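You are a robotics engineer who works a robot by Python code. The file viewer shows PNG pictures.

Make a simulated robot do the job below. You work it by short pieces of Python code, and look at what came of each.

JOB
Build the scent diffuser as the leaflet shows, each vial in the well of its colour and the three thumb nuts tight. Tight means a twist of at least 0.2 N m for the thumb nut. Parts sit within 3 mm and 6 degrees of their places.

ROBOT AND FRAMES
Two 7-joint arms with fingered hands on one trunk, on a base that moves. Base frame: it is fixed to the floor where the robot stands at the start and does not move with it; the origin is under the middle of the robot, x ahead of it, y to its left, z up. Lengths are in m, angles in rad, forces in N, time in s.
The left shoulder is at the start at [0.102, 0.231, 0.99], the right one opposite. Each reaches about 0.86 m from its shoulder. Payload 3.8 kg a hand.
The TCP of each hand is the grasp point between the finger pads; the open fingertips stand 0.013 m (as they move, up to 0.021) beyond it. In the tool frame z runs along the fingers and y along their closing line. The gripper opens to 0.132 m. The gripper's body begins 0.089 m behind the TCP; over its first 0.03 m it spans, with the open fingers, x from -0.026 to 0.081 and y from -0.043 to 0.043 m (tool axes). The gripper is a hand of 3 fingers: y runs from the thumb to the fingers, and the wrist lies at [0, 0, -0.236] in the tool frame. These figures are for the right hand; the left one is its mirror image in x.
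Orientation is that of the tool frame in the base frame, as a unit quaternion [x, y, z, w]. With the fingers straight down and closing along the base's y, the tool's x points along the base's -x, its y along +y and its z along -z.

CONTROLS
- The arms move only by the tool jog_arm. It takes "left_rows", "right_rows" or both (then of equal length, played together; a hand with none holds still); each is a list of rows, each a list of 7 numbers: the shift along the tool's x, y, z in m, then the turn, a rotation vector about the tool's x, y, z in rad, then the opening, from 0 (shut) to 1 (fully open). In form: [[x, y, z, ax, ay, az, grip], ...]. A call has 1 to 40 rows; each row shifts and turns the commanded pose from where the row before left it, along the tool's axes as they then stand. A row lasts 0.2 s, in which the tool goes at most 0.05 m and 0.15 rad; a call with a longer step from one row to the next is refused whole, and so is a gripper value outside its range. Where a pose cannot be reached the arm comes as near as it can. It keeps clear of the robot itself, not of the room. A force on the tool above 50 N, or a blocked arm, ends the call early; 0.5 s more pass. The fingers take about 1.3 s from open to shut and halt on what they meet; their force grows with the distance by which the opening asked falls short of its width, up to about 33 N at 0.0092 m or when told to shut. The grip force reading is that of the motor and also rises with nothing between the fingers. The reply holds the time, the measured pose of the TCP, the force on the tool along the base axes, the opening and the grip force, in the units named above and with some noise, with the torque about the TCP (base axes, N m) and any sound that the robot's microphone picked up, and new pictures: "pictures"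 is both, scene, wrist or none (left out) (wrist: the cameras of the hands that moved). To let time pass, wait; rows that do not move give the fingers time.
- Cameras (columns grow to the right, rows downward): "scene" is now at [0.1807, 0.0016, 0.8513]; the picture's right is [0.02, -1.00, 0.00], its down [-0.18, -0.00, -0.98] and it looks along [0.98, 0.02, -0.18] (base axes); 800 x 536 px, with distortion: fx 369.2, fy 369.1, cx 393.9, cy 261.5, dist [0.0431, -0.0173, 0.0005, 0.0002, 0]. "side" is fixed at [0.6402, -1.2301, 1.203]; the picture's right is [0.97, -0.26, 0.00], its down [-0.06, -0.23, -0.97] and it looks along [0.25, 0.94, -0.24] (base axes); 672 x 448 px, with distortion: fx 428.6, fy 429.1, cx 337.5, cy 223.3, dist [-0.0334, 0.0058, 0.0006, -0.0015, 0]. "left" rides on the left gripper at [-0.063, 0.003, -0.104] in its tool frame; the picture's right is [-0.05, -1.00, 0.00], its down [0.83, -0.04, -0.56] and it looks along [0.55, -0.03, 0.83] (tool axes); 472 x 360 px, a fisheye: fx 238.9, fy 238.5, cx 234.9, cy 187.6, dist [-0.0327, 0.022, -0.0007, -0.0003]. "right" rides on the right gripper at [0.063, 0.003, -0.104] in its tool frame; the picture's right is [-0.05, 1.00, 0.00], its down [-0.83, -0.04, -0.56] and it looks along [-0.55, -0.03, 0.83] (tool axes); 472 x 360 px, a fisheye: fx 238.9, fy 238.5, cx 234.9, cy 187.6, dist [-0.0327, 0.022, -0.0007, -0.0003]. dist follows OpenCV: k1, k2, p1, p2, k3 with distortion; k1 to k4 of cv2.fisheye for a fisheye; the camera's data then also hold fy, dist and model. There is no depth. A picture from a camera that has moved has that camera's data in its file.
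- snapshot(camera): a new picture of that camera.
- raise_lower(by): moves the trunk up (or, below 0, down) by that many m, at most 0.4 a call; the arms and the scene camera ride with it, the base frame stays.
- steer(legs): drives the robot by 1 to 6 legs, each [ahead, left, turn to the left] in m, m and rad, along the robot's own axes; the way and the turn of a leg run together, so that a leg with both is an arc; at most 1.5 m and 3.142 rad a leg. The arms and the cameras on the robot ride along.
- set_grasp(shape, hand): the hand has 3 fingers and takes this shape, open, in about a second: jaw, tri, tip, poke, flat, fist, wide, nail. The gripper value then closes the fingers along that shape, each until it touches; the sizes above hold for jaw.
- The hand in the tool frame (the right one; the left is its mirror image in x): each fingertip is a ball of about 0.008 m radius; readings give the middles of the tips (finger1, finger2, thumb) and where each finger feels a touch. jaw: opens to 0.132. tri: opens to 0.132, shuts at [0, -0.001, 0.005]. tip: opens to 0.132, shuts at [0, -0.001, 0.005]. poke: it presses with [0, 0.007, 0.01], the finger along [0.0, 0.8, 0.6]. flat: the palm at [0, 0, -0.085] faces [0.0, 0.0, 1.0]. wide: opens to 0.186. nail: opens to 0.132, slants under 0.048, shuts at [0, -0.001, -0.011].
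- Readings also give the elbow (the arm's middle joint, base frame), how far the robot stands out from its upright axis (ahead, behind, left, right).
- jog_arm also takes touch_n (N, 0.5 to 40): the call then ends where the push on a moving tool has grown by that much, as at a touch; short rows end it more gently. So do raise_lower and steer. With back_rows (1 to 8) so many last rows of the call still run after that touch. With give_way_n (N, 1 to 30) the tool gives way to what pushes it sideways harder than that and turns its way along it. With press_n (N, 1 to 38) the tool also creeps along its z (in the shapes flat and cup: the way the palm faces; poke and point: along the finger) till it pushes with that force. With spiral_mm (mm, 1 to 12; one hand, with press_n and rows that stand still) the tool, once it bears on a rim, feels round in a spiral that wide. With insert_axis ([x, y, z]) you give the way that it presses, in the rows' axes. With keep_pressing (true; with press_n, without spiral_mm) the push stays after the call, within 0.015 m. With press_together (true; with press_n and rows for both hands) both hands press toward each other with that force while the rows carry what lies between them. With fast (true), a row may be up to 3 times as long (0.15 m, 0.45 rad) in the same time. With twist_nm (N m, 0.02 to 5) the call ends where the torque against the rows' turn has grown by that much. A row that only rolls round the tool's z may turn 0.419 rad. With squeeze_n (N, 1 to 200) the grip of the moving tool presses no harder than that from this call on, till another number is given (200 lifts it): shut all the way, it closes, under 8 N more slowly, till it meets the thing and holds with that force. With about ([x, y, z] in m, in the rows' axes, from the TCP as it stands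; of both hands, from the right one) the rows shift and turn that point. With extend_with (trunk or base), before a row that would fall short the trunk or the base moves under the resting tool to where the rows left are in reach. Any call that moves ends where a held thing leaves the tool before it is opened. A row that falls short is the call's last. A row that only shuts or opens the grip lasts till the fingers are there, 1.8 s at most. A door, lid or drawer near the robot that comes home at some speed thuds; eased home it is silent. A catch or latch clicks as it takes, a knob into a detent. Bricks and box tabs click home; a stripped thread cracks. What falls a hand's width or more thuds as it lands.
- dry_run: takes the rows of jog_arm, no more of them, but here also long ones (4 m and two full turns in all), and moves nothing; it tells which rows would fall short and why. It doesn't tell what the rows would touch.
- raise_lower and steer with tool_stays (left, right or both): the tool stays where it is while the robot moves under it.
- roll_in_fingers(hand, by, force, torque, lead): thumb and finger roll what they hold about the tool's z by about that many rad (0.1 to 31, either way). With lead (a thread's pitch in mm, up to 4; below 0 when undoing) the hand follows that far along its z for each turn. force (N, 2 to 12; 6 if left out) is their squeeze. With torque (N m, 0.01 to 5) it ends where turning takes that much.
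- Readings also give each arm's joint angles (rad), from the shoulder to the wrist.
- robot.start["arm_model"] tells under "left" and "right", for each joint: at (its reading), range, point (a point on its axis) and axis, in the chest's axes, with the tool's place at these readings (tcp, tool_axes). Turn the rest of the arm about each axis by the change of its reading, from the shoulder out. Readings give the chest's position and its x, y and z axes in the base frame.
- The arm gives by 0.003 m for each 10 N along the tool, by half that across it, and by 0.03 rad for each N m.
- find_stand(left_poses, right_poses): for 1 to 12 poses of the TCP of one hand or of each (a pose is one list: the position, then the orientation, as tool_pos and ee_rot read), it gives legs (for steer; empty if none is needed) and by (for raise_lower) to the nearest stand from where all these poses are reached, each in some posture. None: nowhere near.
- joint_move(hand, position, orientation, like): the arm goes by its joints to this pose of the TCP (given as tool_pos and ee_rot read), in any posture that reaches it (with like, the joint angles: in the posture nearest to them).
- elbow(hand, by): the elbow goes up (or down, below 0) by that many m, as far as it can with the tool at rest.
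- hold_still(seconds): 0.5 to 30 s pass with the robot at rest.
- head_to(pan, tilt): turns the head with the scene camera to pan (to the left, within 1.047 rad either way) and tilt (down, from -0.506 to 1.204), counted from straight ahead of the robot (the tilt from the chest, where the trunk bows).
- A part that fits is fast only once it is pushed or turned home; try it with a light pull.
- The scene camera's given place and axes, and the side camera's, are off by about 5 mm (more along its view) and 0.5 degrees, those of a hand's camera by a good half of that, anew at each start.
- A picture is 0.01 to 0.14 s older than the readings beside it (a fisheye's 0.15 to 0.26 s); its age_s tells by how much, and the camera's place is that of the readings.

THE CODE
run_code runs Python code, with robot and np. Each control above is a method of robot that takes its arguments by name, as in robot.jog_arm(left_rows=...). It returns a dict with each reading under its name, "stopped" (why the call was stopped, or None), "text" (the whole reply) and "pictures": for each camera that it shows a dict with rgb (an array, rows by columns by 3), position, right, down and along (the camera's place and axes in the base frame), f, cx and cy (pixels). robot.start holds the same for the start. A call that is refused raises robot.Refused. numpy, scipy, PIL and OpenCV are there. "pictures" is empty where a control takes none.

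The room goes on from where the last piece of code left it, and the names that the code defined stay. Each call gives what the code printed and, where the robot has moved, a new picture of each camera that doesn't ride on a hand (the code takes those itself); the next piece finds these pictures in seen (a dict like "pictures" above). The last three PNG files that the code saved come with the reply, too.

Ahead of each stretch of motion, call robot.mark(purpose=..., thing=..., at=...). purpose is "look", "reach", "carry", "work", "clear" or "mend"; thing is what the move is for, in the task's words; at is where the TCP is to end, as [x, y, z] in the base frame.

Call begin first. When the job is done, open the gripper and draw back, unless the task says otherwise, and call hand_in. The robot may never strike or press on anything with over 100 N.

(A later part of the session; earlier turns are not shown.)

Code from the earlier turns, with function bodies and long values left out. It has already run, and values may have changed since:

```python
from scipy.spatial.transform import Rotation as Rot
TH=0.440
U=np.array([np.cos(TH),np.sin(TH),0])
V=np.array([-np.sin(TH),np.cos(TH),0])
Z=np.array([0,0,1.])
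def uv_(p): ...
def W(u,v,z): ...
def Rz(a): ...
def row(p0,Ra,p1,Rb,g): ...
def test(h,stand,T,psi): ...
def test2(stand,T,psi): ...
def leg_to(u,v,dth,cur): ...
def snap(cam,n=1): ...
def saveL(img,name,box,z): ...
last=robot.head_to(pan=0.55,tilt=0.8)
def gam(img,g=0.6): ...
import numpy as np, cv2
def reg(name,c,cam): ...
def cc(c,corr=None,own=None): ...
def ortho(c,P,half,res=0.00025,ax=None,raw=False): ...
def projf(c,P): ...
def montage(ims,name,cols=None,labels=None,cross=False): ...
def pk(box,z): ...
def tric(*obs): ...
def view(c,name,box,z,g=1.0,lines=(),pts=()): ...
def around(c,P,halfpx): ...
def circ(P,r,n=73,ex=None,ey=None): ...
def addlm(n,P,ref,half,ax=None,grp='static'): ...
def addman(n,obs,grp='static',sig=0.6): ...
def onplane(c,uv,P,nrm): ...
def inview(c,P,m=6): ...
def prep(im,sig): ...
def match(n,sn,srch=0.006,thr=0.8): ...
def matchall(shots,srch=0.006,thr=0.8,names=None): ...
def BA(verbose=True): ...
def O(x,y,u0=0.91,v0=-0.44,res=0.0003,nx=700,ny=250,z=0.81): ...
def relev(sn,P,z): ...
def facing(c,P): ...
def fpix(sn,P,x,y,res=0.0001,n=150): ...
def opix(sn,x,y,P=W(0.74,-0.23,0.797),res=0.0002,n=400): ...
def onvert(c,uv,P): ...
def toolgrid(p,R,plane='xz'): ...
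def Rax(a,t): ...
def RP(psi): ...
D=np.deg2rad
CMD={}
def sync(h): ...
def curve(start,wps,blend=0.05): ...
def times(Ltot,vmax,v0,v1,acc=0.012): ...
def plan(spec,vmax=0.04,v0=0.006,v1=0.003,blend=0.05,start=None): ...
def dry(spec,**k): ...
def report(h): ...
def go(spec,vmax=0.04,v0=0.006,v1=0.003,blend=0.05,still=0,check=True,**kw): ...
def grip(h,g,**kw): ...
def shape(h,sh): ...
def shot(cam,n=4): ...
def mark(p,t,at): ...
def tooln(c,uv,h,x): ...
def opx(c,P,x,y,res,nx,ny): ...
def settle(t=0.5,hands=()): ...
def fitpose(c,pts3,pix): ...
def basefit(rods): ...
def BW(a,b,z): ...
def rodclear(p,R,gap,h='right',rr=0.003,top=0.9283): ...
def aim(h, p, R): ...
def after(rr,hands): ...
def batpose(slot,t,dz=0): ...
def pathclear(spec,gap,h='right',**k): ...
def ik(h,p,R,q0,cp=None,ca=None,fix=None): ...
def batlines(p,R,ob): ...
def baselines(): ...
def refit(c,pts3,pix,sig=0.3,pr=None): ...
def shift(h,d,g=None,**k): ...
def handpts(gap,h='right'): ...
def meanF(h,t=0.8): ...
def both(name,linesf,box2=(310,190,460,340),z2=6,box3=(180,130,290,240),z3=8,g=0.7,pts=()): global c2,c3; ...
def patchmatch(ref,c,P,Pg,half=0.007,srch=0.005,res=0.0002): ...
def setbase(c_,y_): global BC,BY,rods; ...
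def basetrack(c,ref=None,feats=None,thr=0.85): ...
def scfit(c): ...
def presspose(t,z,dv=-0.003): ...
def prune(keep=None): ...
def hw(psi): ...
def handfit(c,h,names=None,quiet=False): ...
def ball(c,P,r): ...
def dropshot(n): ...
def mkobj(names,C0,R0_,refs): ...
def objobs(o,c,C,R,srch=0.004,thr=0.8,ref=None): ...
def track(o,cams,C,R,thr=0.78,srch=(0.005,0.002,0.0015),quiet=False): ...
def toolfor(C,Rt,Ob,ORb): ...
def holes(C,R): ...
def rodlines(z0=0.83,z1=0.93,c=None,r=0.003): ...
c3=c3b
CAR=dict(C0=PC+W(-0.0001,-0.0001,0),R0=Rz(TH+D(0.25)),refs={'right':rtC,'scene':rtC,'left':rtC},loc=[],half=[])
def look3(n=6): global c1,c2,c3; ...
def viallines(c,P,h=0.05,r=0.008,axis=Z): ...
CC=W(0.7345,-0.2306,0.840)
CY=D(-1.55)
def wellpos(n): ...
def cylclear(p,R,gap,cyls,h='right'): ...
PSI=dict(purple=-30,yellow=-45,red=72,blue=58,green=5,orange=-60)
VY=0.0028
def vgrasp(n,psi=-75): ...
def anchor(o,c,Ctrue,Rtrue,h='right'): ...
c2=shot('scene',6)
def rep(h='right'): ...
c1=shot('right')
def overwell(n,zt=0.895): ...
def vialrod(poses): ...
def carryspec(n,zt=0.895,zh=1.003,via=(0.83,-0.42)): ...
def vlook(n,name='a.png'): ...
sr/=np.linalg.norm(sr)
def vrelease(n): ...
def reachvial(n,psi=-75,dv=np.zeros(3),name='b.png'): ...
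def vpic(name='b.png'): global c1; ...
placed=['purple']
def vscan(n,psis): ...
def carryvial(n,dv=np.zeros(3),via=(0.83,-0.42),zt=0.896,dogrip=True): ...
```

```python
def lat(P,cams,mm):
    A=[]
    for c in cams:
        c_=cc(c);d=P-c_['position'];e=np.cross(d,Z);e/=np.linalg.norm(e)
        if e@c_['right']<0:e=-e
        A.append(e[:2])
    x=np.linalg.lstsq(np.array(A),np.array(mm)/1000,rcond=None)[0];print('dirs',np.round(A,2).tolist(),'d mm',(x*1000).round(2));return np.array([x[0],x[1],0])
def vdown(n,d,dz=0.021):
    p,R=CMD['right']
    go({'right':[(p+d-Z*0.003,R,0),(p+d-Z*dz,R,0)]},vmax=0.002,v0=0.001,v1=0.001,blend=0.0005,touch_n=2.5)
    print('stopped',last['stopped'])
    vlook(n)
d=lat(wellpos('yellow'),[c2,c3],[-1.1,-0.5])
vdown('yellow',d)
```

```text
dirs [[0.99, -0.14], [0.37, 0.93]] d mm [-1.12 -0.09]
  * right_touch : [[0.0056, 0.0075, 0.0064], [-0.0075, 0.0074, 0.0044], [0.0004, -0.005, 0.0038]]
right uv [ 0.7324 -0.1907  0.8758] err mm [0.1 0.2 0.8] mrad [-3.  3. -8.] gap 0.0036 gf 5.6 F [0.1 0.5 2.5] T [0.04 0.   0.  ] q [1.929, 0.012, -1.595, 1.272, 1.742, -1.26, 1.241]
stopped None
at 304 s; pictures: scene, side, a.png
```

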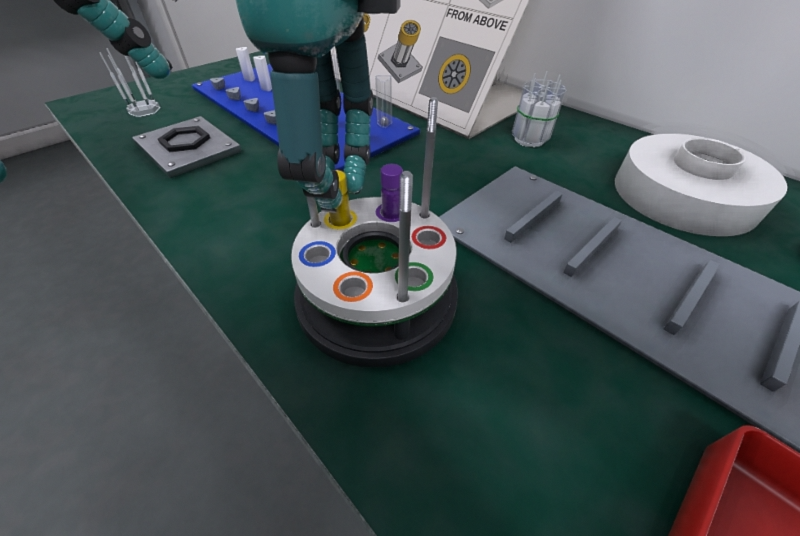

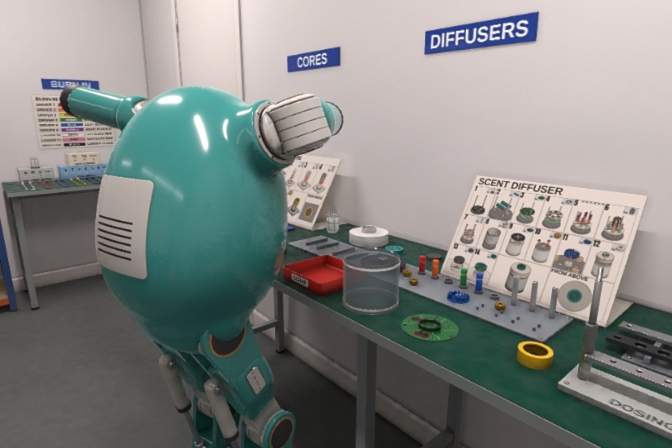

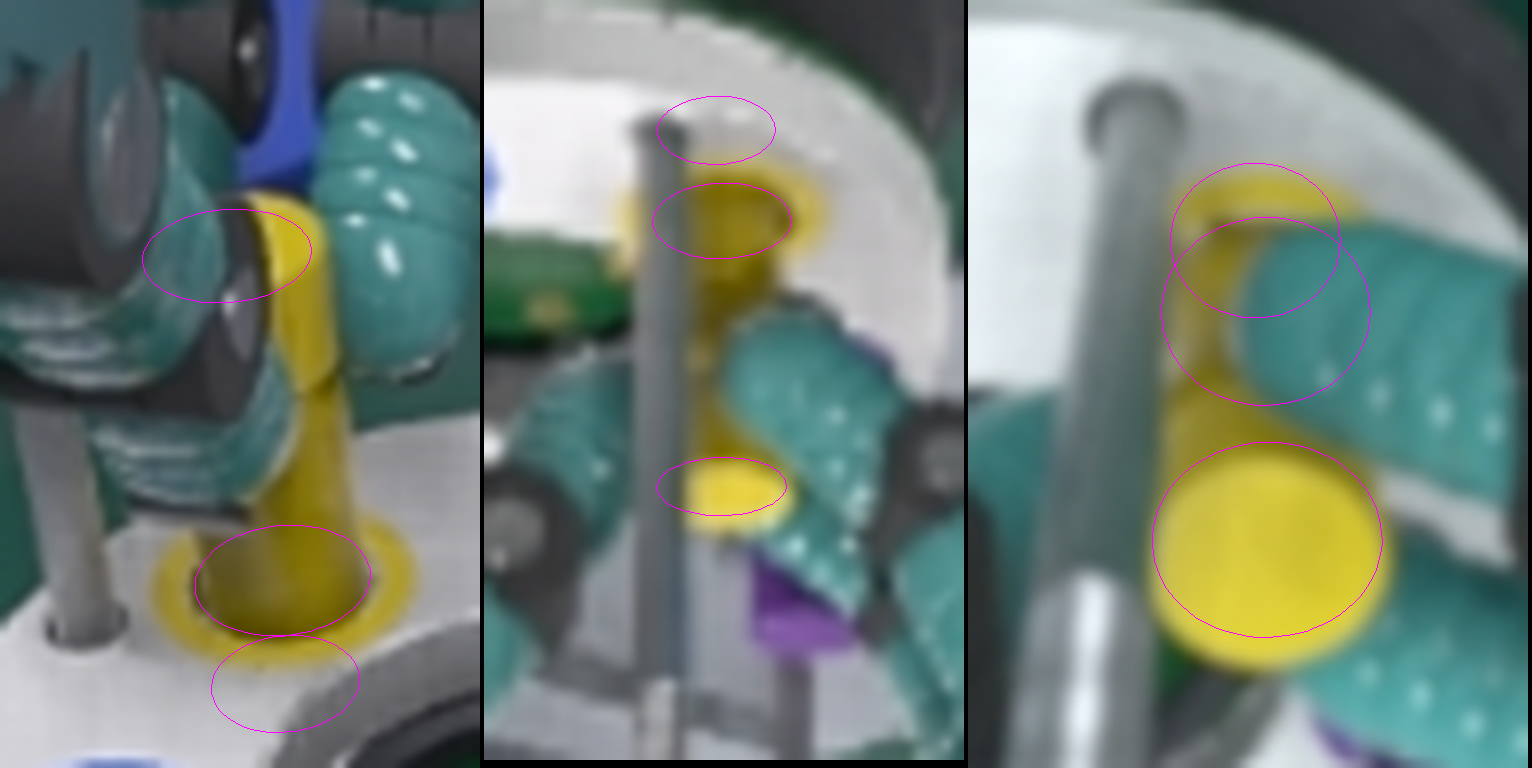

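```python
placed=['purple','yellow']
def vbest(n,psis,others):
    out=[]
    for ps in psis:
        R=RP(D(ps));p0=wellpos(n)*[1,1,0]-R[:,1]*VY
        a=[min(x[0] for x in rodclear(p0+Z*z,R,0.005)) for z in np.arange(0.876,0.95,0.008)]
        b=[min(x[0] for x in rodclear(p0+Z*z,R,0.018)) for z in np.arange(0.876,0.95,0.008)]
        cy=[(wellpos(m),0.0078,0.880) for m in others]
        out.append((ps,float(min(a)),float(min(b)),float(cylclear(p0+Z*0.876,R,0.018,cy).min().round(1))))
    out.sort(key=lambda x:-min(x[1:]));print(n,out[:8])
o=list(placed)
for n in ['red','blue','green','orange']:
    vbest(n,range(-125,190,4),o);o.append(n)
```

```text
red [(75, 11.2, 13.7, 12.0), (79, 11.3, 11.1, 13.1), (71, 10.2, 15.0, 10.9), (67, 9.2, 14.5, 9.9), (83, 9.9, 8.6, 14.3), (63, 8.2, 13.3, 8.7), (59, 7.3, 12.1, 7.5), (87, 8.1, 6.5, 15.5)]
blue [(71, 14.7, 19.2, 14.4), (67, 13.8, 17.9, 16.0), (63, 12.9, 16.6, 17.5), (75, 15.7, 20.5, 12.8), (59, 12.0, 15.3, 19.0), (79, 16.6, 20.0, 11.3), (55, 11.2, 14.0, 20.4), (51, 10.5, 12.8, 21.8)]
green [(-5, 5.9, 8.5, 6.0), (-125, 5.0, 7.4, 8.4), (-1, 4.9, 9.6, 7.5), (-9, 5.0, 7.3, 4.7), (-121, 4.1, 6.2, 7.1), (3, 3.9, 10.1, 8.7), (-13, 4.0, 6.1, 3.5), (-117, 3.2, 5.0, 5.7)]
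orange [(107, 14.6, 19.0, 14.8), (111, 13.7, 17.7, 16.4), (103, 15.6, 20.3, 13.3), (115, 12.8, 16.4, 17.9), (119, 12.0, 15.1, 19.0), (99, 16.6, 20.6, 11.7), (123, 11.2, 13.8, 17.5), (127, 10.5, 12.6, 16.0)]
at 304 s; pictures: none, as the robot has not moved
```

```python
vrelease('yellow')
reachvial('red',psi=-60,dv=U*0.0012+V*0.0005-Z*0.0008)
c2=shot('scene');print(uv_(track(CAR,[c2],CC,Rz(TH+CY),quiet=True)[0]))
```

```text
[(np.float64(8.9), [0.0, -0.018, 0.003]), (np.float64(42.2), [-0.012, 0.018, 0.005]), (np.float64(49.9), [0.0, -0.044, -0.047])]
right uv [ 0.7324 -0.1914  0.8732] err mm [ 0.1 -0.5 -1.8] mrad [-6.  2. -8.] gap 0.0185 gf 0.1 F [ 0.  -0.2 -0.5] T [0.04 0.04 0.01] q [1.927, 0.01, -1.595, 1.272, 1.74, -1.258, 1.241]
clear (23, np.float64(8.9))
right uv [ 0.9497 -0.6897  0.8324] err mm [-1.9 -0.2  0. ] mrad [-2.  4.  4.] gap 0.0257 gf 0.0 F [-0.1 -0.2  1. ] T [0.01 0.03 0.03] q [1.51, 1.401, -1.702, 1.871, 1.576, -1.061, 0.513]
[ 0.7344 -0.2313  0.8405]
at 313 s; pictures: scene, side, b.png
```

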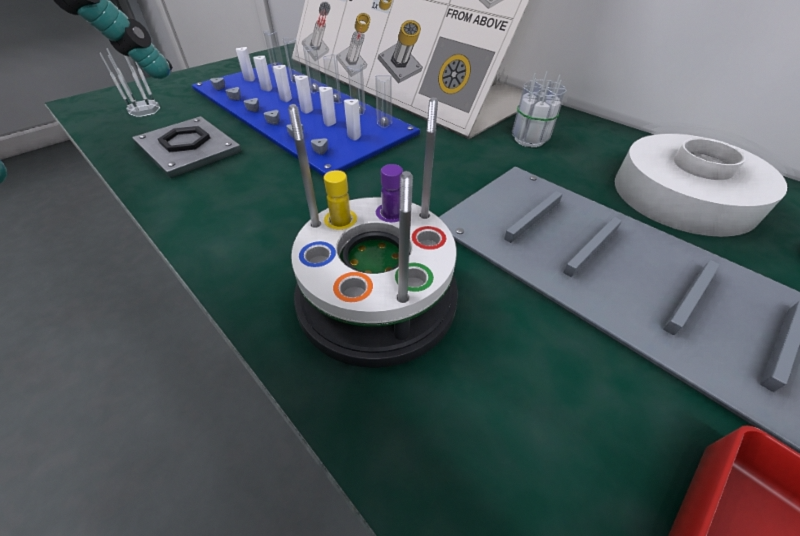

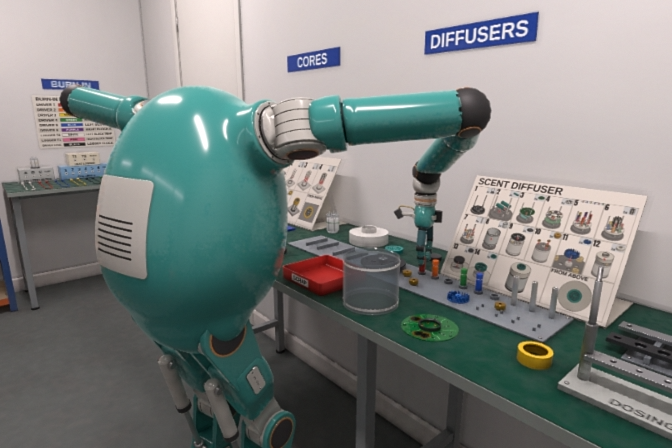

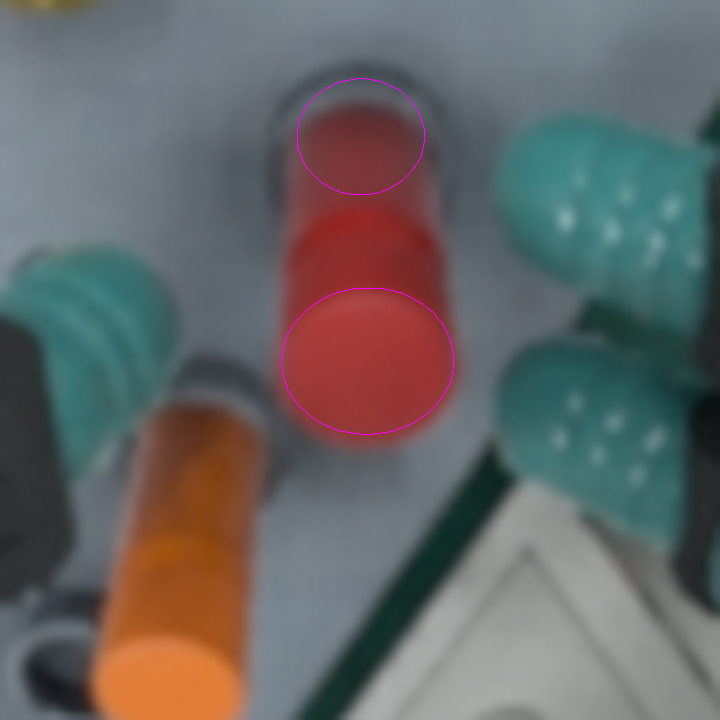

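```python
def upCC():
    global CC,CY
    C_,R_=track(CAR,[c2],CC,Rz(TH+CY),quiet=True);y=np.arctan2(R_[1,0],R_[0,0])-TH
    print('car',uv_(C_).round(4),np.degrees(y).round(2))
    if np.linalg.norm(C_-CC)<0.003: CC=np.array([C_[0],C_[1],0.840]);CY=y
upCC()
PSI['red']=73
carryvial('red')
```

```text
car [ 0.7344 -0.2313  0.8405] -1.74
clear 16.2 11.9
  * right_touch : [[0.0061, 0.0068, 0.005], [-0.0075, 0.0064, 0.0048], [0.0004, -0.005, 0.005]]
right uv [ 0.9496 -0.6899  0.8326] err mm [-2.  -0.4  0.2] mrad [-2.  4.  4.] gap 0.0064 gf 8.4 F [-0.7 -0.1 -0.4] T [-0.   -0.01  0.01] q [1.51, 1.401, -1.702, 1.871, 1.576, -1.061, 0.515]
  * right_touch : [[0.0058, 0.0072, 0.0058], [-0.0066, 0.008, 0.0049], [-0.0003, -0.0047, 0.0041]]
right uv [ 0.7723 -0.2524  0.8948] err mm [ 0.3  1.3 -1.2] mrad [-3.  1. -3.] gap 0.005 gf 8.2 F [0.5 0.1 0.2] T [0.01 0.   0.02] q [1.855, 0.251, -1.52, 1.524, 1.649, -1.33, -0.941]
at 328 s; pictures: scene, side, a.png
```

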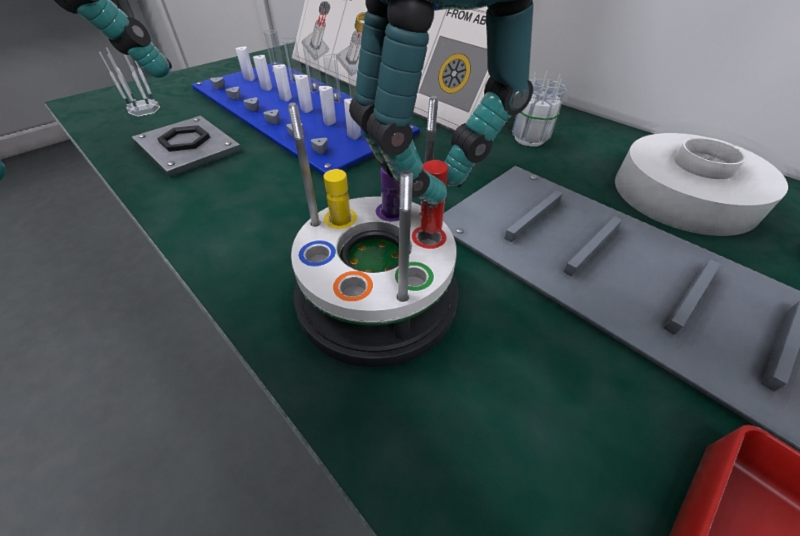

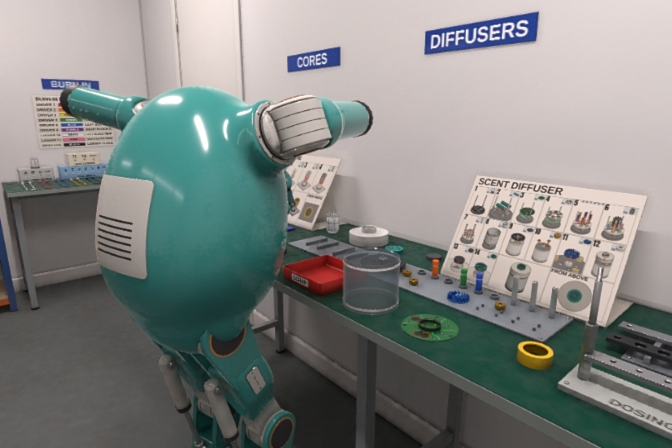

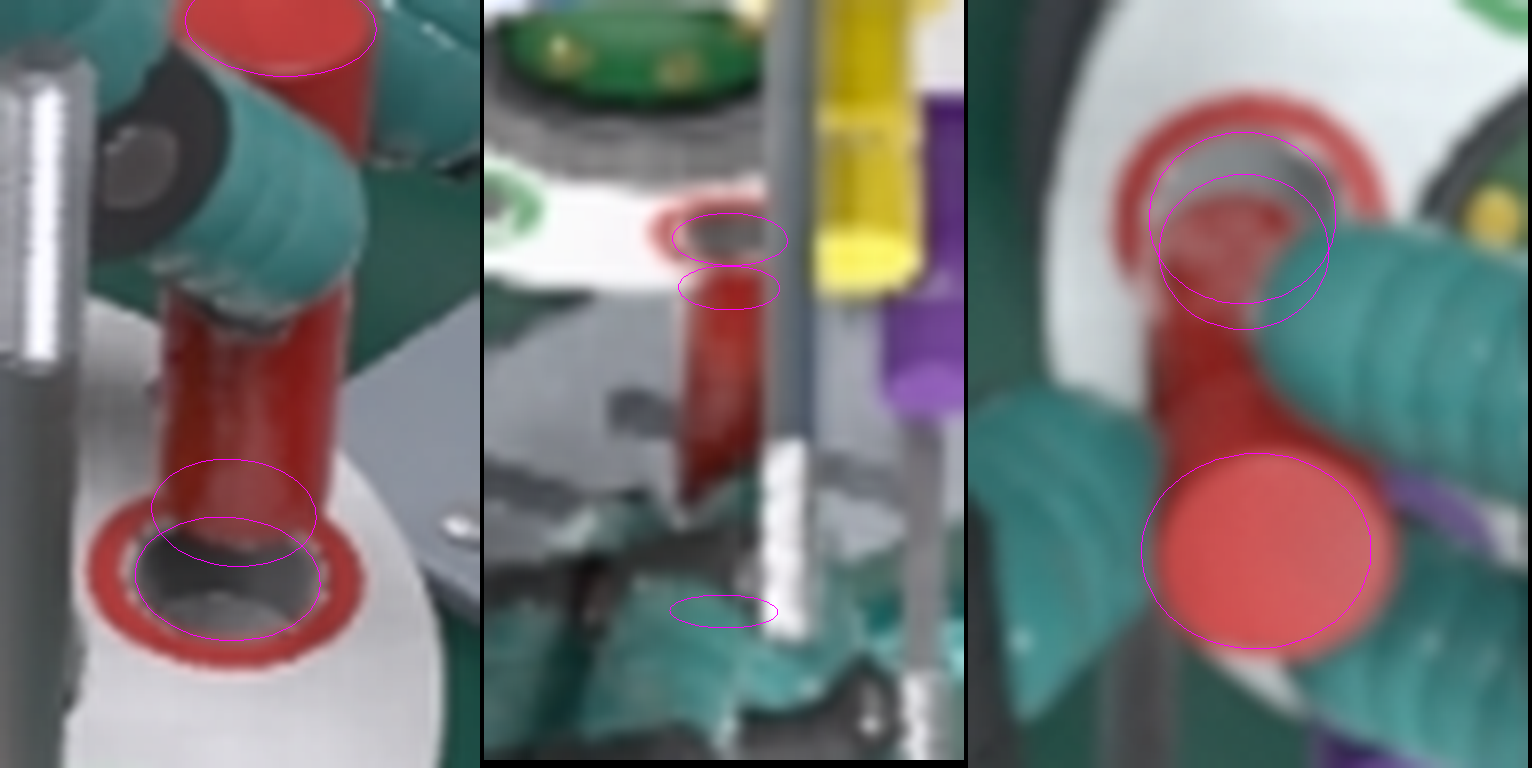

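```python
d=lat(wellpos('red'),[c2,c3,c1],[-1.0,-1.1,1.6]);print(uv_(d))
vdown('red',d,0.0205)
```

```text
dirs [[0.9, -0.44], [0.43, 0.91], [-0.99, -0.12]] d mm [-1.46 -0.57]
[-0.0016  0.0001  0.    ]
  * right_touch : [[0.006, 0.0067, 0.0054], [-0.0073, 0.0074, 0.005], [0.0006, -0.0047, 0.0038]]
right uv [ 0.77   -0.2531  0.8733] err mm [-0.3  0.4 -2.2] mrad [-4. -2. -3.] gap 0.0059 gf 8.7 F [0.6 0.1 2.6] T [ 0.03 -0.01  0.02] q [1.824, 0.234, -1.543, 1.515, 1.616, -1.306, -0.934]
stopped None
at 339 s; pictures: scene, side, a.png
```

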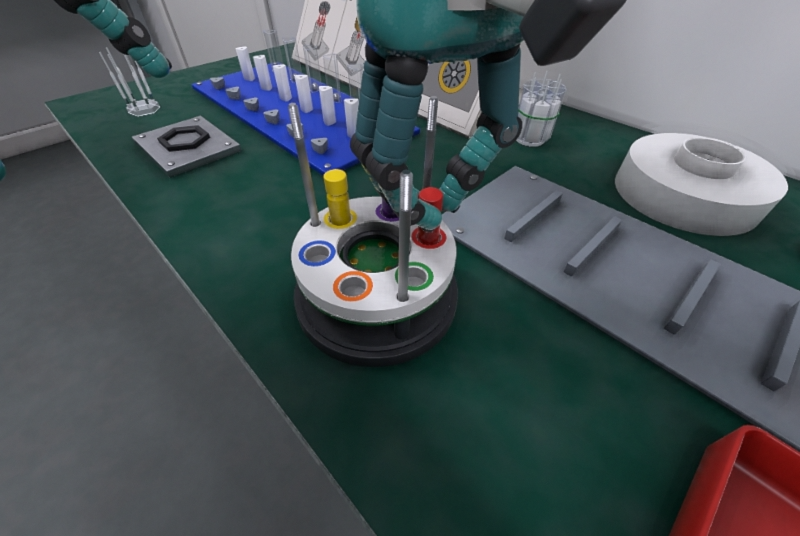

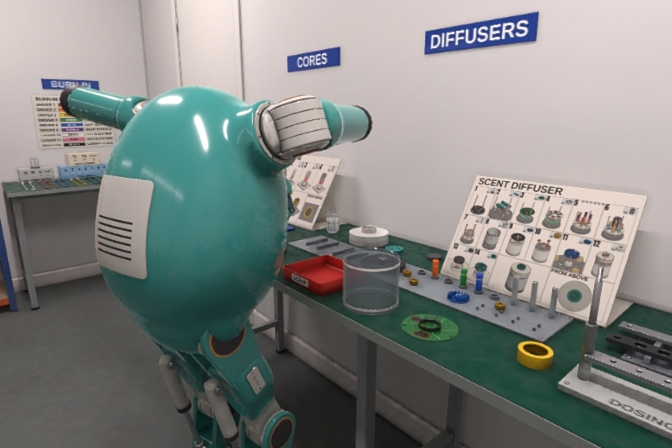

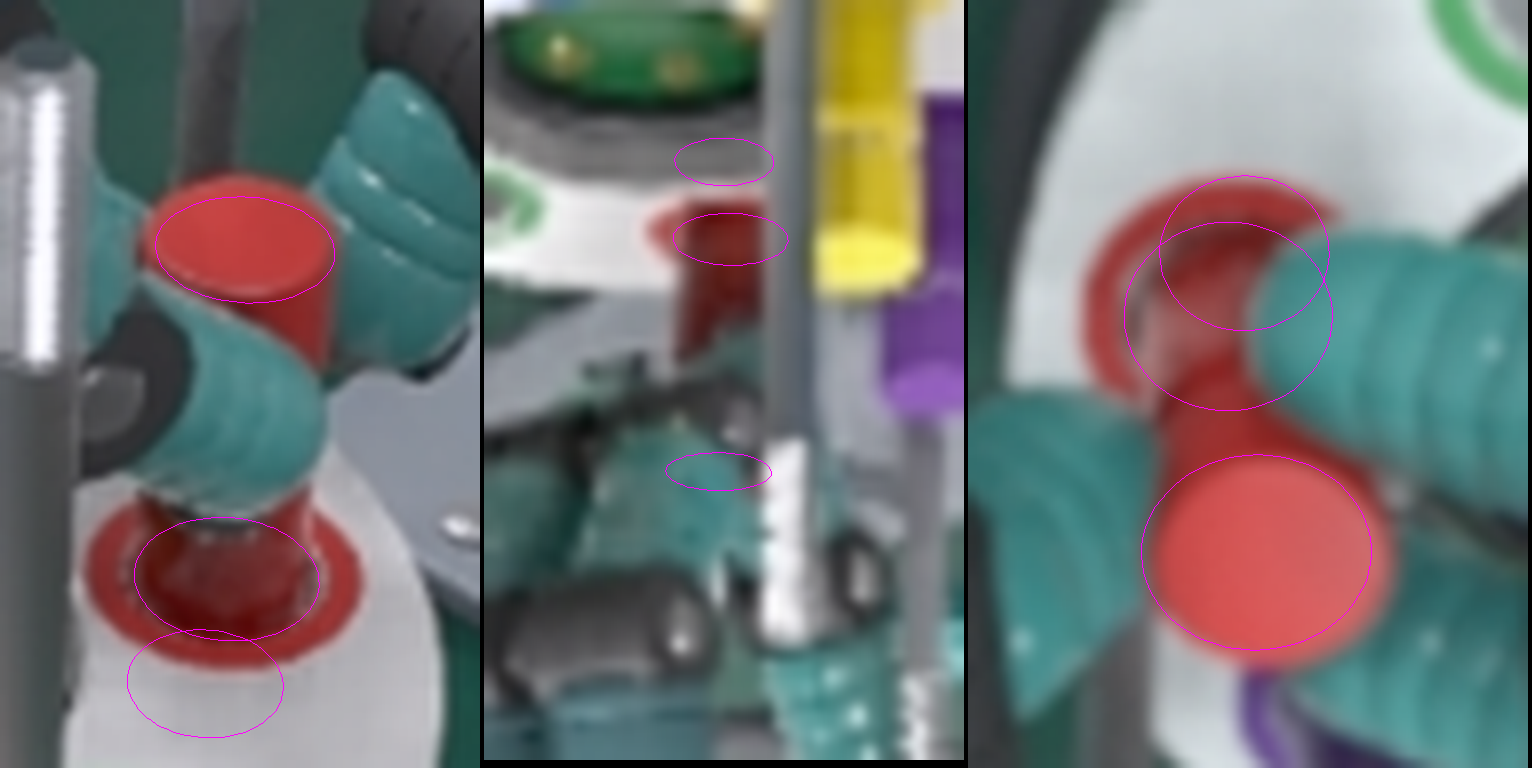

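```python
placed.append('red')
vrelease('red')
reachvial('blue',psi=-60,dv=U*0.0013+V*0.0005-Z*0.0012)
c2=shot('scene');upCC()
```

```text
[(np.float64(35.0), [-0.012, 0.044, -0.047]), (np.float64(15.3), [0.0, -0.018, 0.003]), (np.float64(13.9), [0.012, 0.044, -0.047])]
right uv [ 0.7703 -0.2537  0.8742] err mm [-0.1 -0.1 -1.3] mrad [-3.  1. -3.] gap 0.0188 gf 0.1 F [-0.5 -0.3 -0.7] T [ 0.02 -0.01  0.01] q [1.824, 0.232, -1.545, 1.515, 1.616, -1.306, -0.934]
clear (29, np.float64(13.9))
right uv [ 0.9513 -0.8657  0.8328] err mm [-1.6 -0.5  0.8] mrad [-6.  3. -2.] gap 0.0283 gf 0.1 F [ 1.  -0.   0.2] T [-0.02  0.03  0.  ] q [1.386, 1.702, -1.73, 1.717, 1.738, -0.967, -0.01]
car [ 0.734  -0.2319  0.8414] -2.15
at 349 s; pictures: scene, side, b.png
```

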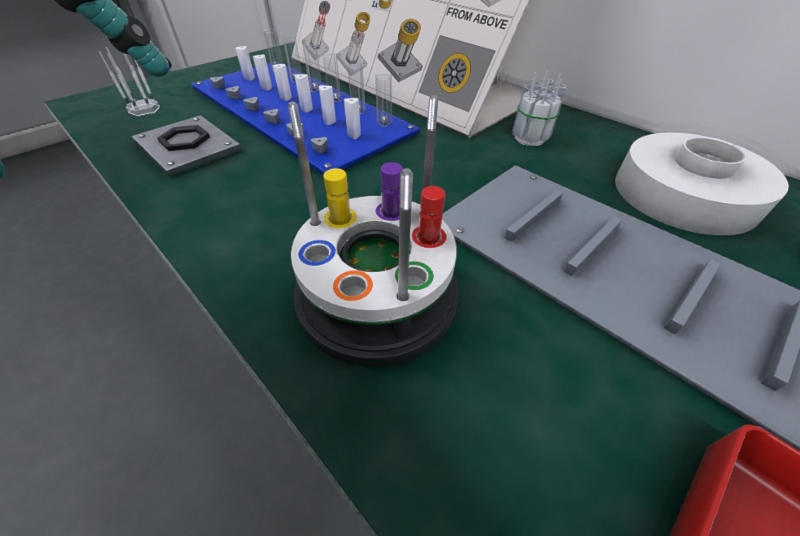

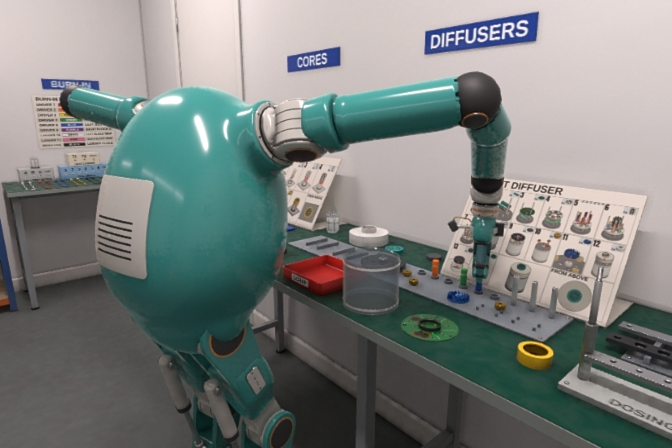

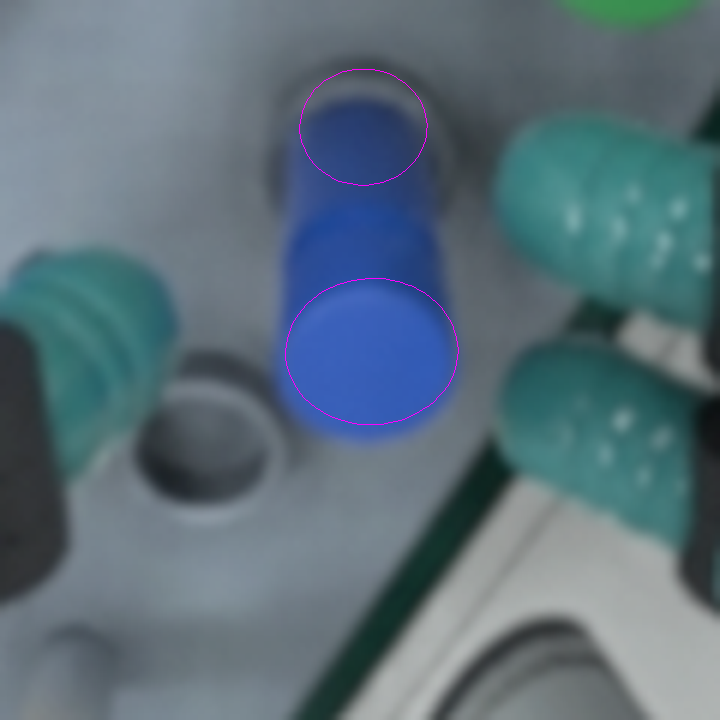

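```python
CC=W(0.7343,-0.2311,0.840);CY=D(-1.8)
PSI['blue']=60
n='blue';p,R=CMD['right'];pw,Rw=overwell(n,0.896);zh=1.003
Rm=R@Rot.from_rotvec(Rot.from_matrix(R.T@Rw).as_rotvec()*0.75).as_matrix()
spec={'right':[(p+Z*0.018,R,0),(p*[1,1,0]+Z*0.95,R,0),(W(0.83,-0.42,zh),Rm,0),(pw*[1,1,0]+Z*zh,Rw,0),(pw,Rw,0)]}
print(dry(spec,blend=[0.002,0.05,0.08,0.022],v0=0.003,v1=0.002))
```

```text
(28, 'every row is in reach')
at 353 s; pictures: scene, side
```

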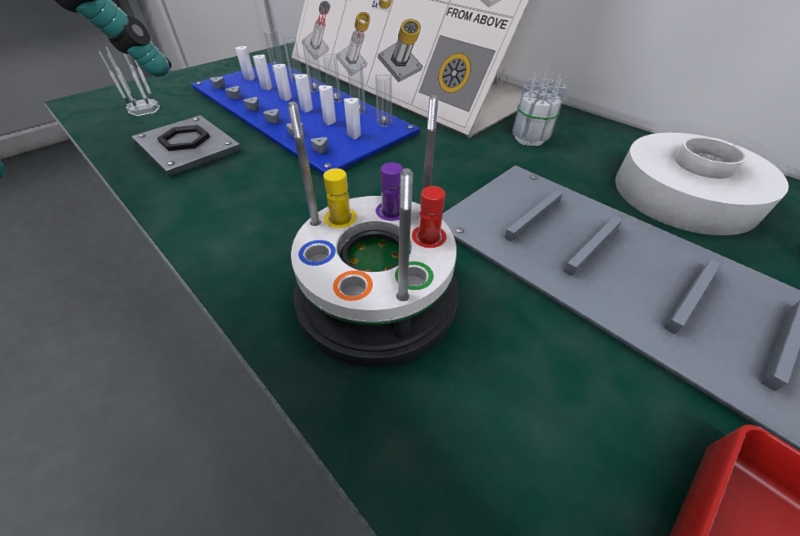

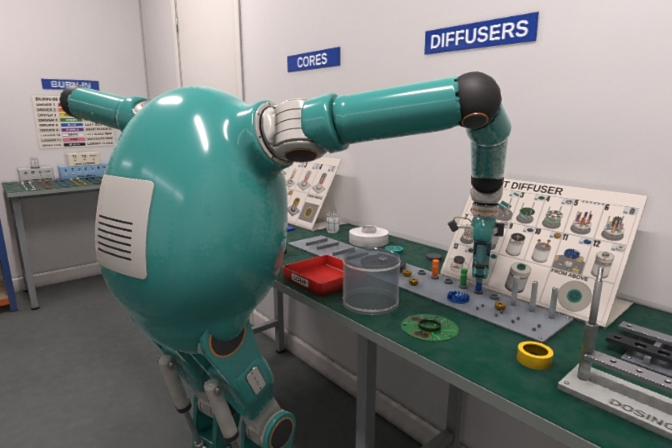

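```python
carryvial('blue',dv=-U*0.001)
```

```text
clear 23.5 13.8
  * right_touch : [[0.007, 0.0069, 0.0047], [-0.0051, 0.0071, 0.0063], [-0.0002, -0.0056, 0.0039]]
right uv [ 0.9513 -0.8659  0.8329] err mm [-1.6 -0.6  0.9] mrad [-7.  4. -2.] gap 0.0052 gf 5.3 F [-0.5 -0.9 -0.4] T [-0.03  0.01  0.  ] q [1.386, 1.703, -1.73, 1.717, 1.738, -0.969, -0.01]
  * right_touch : [[0.0074, 0.0067, 0.0048], [-0.0068, 0.0059, 0.0057], [0.0005, -0.0053, 0.0042]]
right uv [ 0.7009 -0.2102  0.8933] err mm [ 0.1  0.7 -2.7] mrad [ 1. -2. -3.] gap 0.0039 gf 5.8 F [-0.3 -0.2  0.6] T [0.   0.   0.01] q [1.93, 0.066, -1.527, 1.464, 1.679, -1.304, -0.581]
at 368 s; pictures: scene, side, a.png
```

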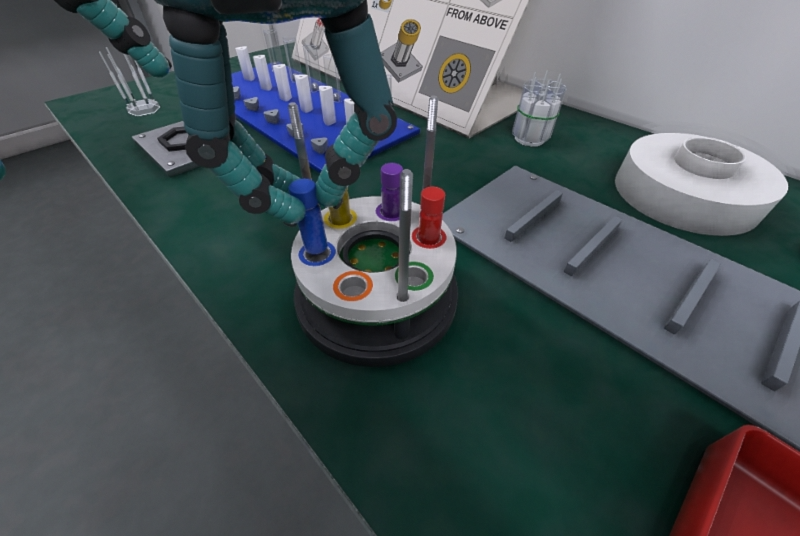

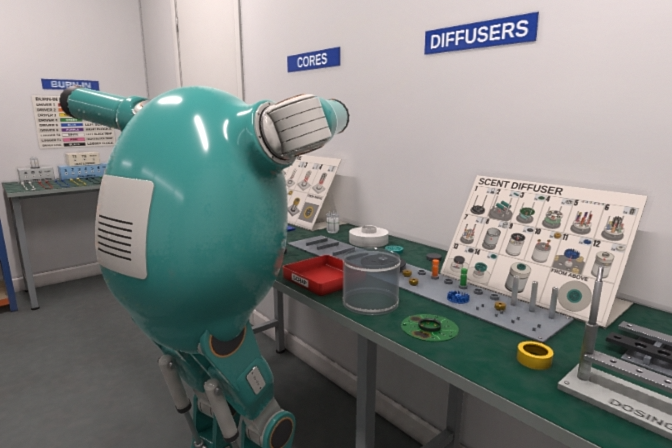

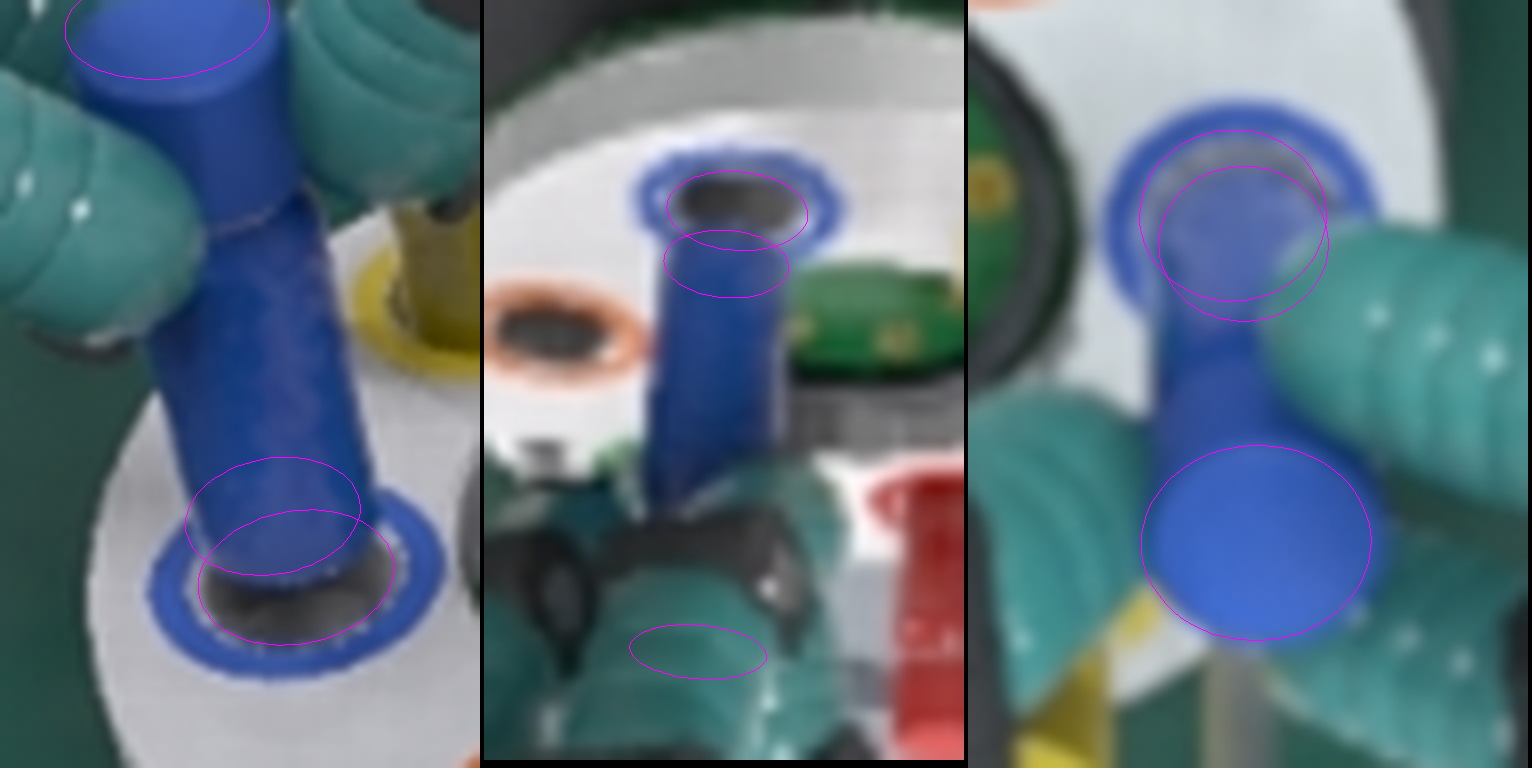

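```python
d=lat(wellpos('blue'),[c2,c3,c1],[0.1,0.6,0.1])
vdown('blue',d,0.0195)
```

```text
dirs [[1.0, -0.04], [0.52, 0.85], [-0.99, 0.11]] d mm [0.05 0.68]
  * right_touch : [[0.007, 0.0065, 0.0046], [-0.0059, 0.0077, 0.0061], [0.0003, -0.005, 0.0048]]
right uv [ 0.7003 -0.2109  0.875 ] err mm [-0.9 -0.6 -1.5] mrad [ 1. -2. -3.] gap 0.0039 gf 6.0 F [ 0.5 -0.2  2.7] T [ 0.03 -0.04 -0.02] q [1.901, 0.047, -1.55, 1.447, 1.651, -1.285, -0.583]
stopped None
at 378 s; pictures: scene, side, a.png
```

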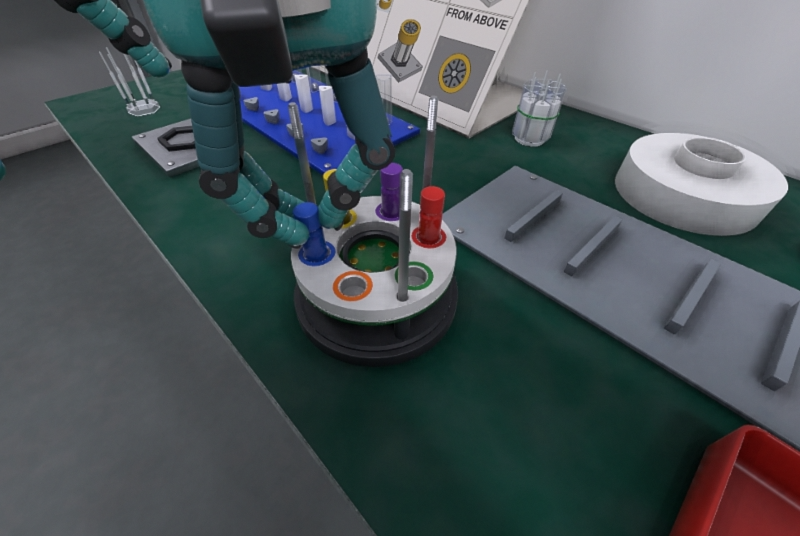

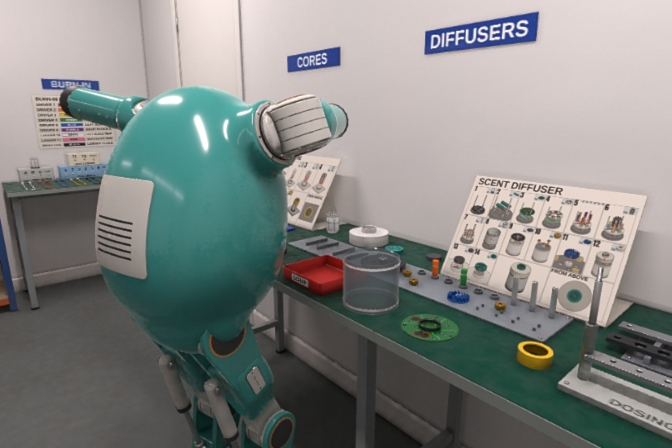

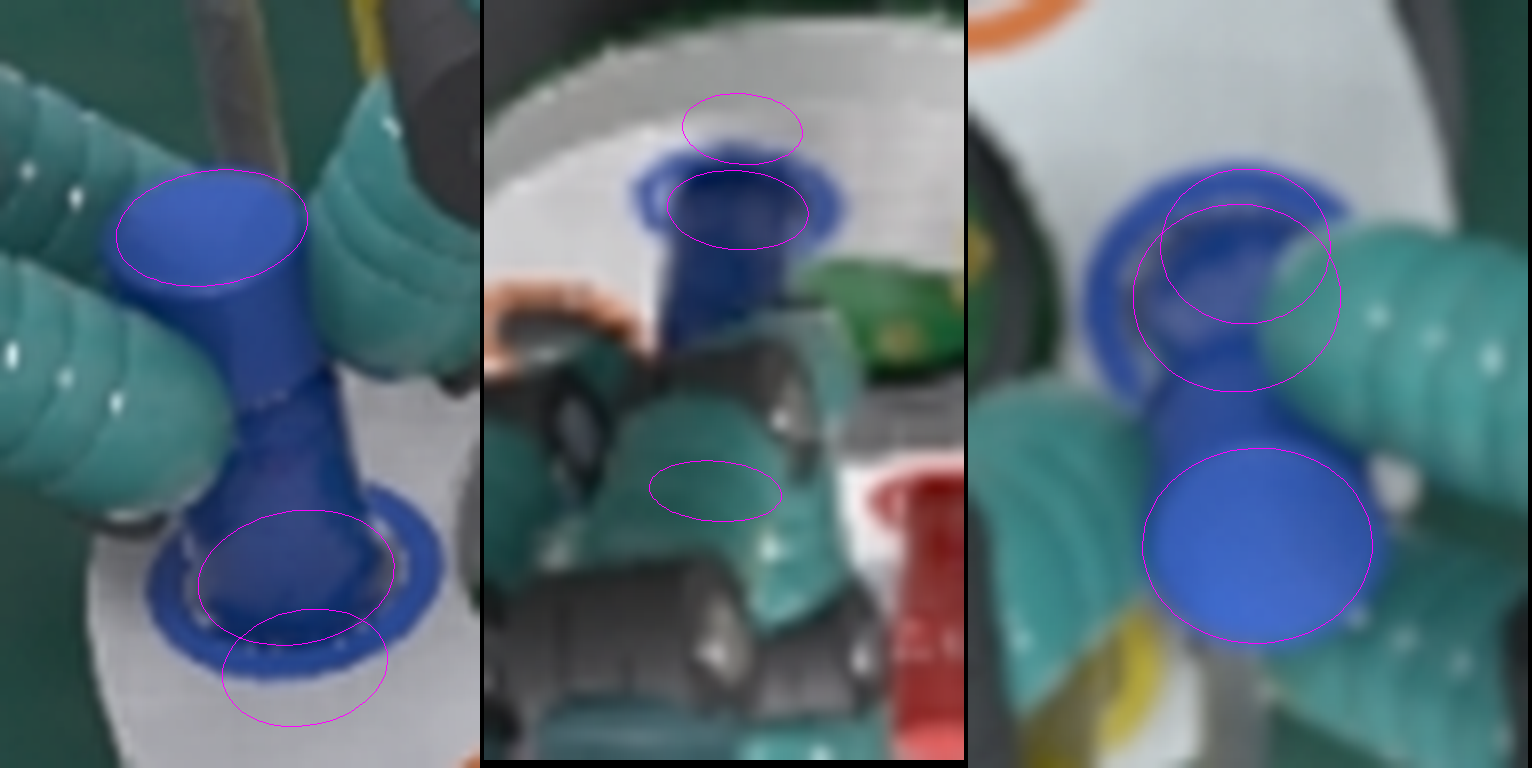

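```python
placed.append('blue')
vrelease('blue')
reachvial('green',psi=-60,dv=U*0.0012+V*0.0003-Z*0.001)
c2=shot('scene');print(uv_(track(CAR,[c2],CC,Rz(TH+CY),quiet=True)[0]))
vbest('green',range(-10,8,2),placed);vbest('orange',range(-90,-30,4),placed+['green'])
```

```text
[(np.float64(16.9), [-0.012, 0.018, 0.005]), (np.float64(32.8), [0.0, -0.044, -0.047]), (np.float64(37.8), [0.0, -0.044, -0.047])]
right uv [ 0.6995 -0.2109  0.8745] err mm [-1.7 -0.6 -2. ] mrad [ 1. -2. -3.] gap 0.0184 gf 0.0 F [ 0.  -0.1 -0.4] T [ 0.01  0.   -0.02] q [1.899, 0.047, -1.55, 1.447, 1.651, -1.283, -0.581]
clear (29, np.float64(16.9))
right uv [ 0.9525 -0.8244  0.8313] err mm [-0.1 -3.6 -0.9] mrad [-9.  2. -2.] gap 0.026 gf 0.1 F [0.1 0.  0.4] T [0.02 0.   0.03] q [1.461, 1.642, -1.778, 1.777, 1.688, -0.972, 0.129]
[ 0.7335 -0.2319  0.8417]
green [(-6, 5.5, 8.2, 5.8), (-8, 5.0, 7.6, 5.1), (-4, 5.0, 8.8, 6.5), (-2, 4.6, 9.4, 7.2), (-10, 4.6, 7.1, 4.5), (0, 4.1, 9.9, 7.8), (2, 3.6, 9.8, 8.5), (4, 3.1, 9.3, 9.1)]
orange [(-62, 10.8, 13.2, 7.2), (-58, 11.5, 14.5, 5.9), (-66, 10.1, 11.9, 5.8), (-54, 12.3, 15.8, 4.6), (-70, 9.4, 10.7, 4.5), (-50, 13.2, 17.1, 3.4), (-74, 8.9, 9.5, 3.3), (-46, 14.1, 17.5, 2.5)]
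at 388 s; pictures: scene, side, b.png
```

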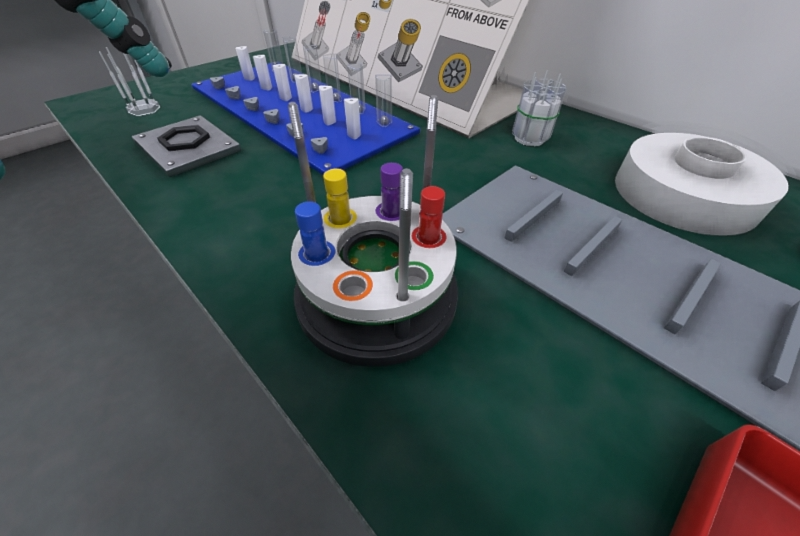

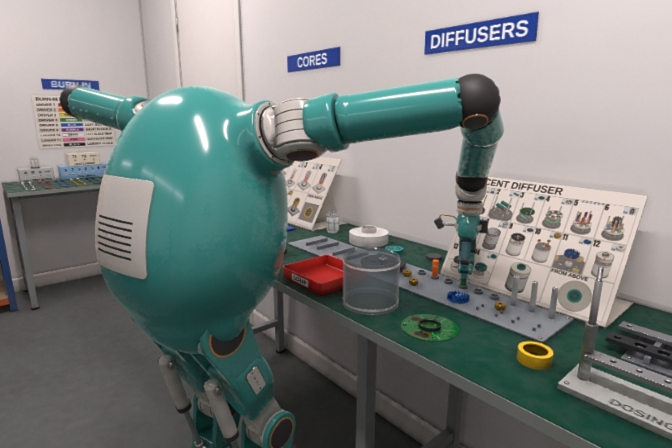

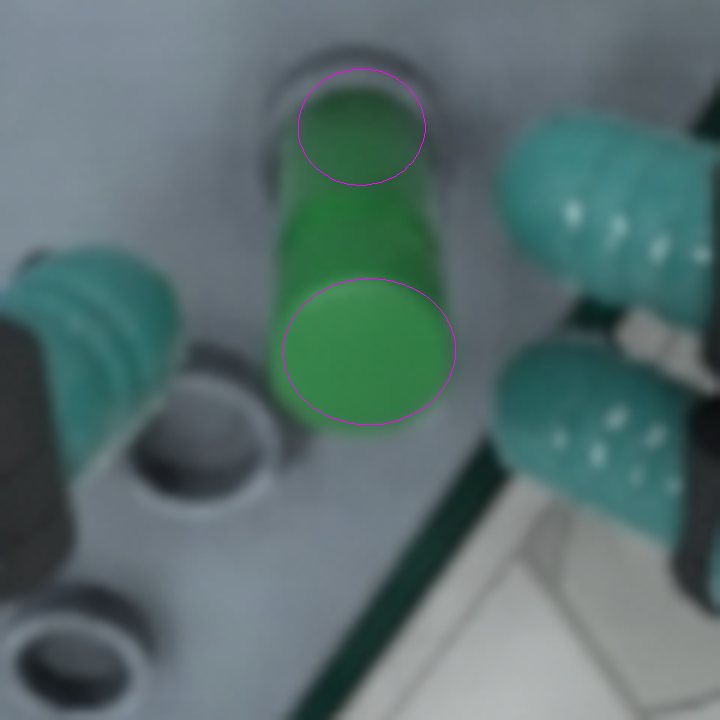

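```python
PSI['green']=-4;PSI['orange']=-62
carryvial('green')
```

```text
clear 7.5 6.0
  * right_touch : [[0.007, 0.0089, 0.0059], [-0.0061, 0.0052, 0.0049], [0.0013, -0.0051, 0.0045]]
right uv [ 0.9525 -0.8243  0.8316] err mm [-0.1 -3.5 -0.6] mrad [-7.  1. -2.] gap 0.0046 gf 5.2 F [ 1.3  0.1 -0.3] T [-0.02 -0.05  0.  ] q [1.461, 1.644, -1.778, 1.777, 1.688, -0.972, 0.129]
  * right_touch : [[0.0073, 0.0092, 0.0047], [-0.006, 0.0063, 0.0052], [0.001, -0.0052, 0.0041]]
right uv [ 0.7313 -0.2745  0.894 ] err mm [-1.5  0.3 -2. ] mrad [-3.  5. -6.] gap 0.0035 gf 7.7 F [-1.4 -0.2 -1.4] T [-0.05 -0.01  0.01] q [1.909, 0.279, -1.576, 1.703, 1.663, -1.255, 0.555]
at 403 s; pictures: scene, side, a.png
```

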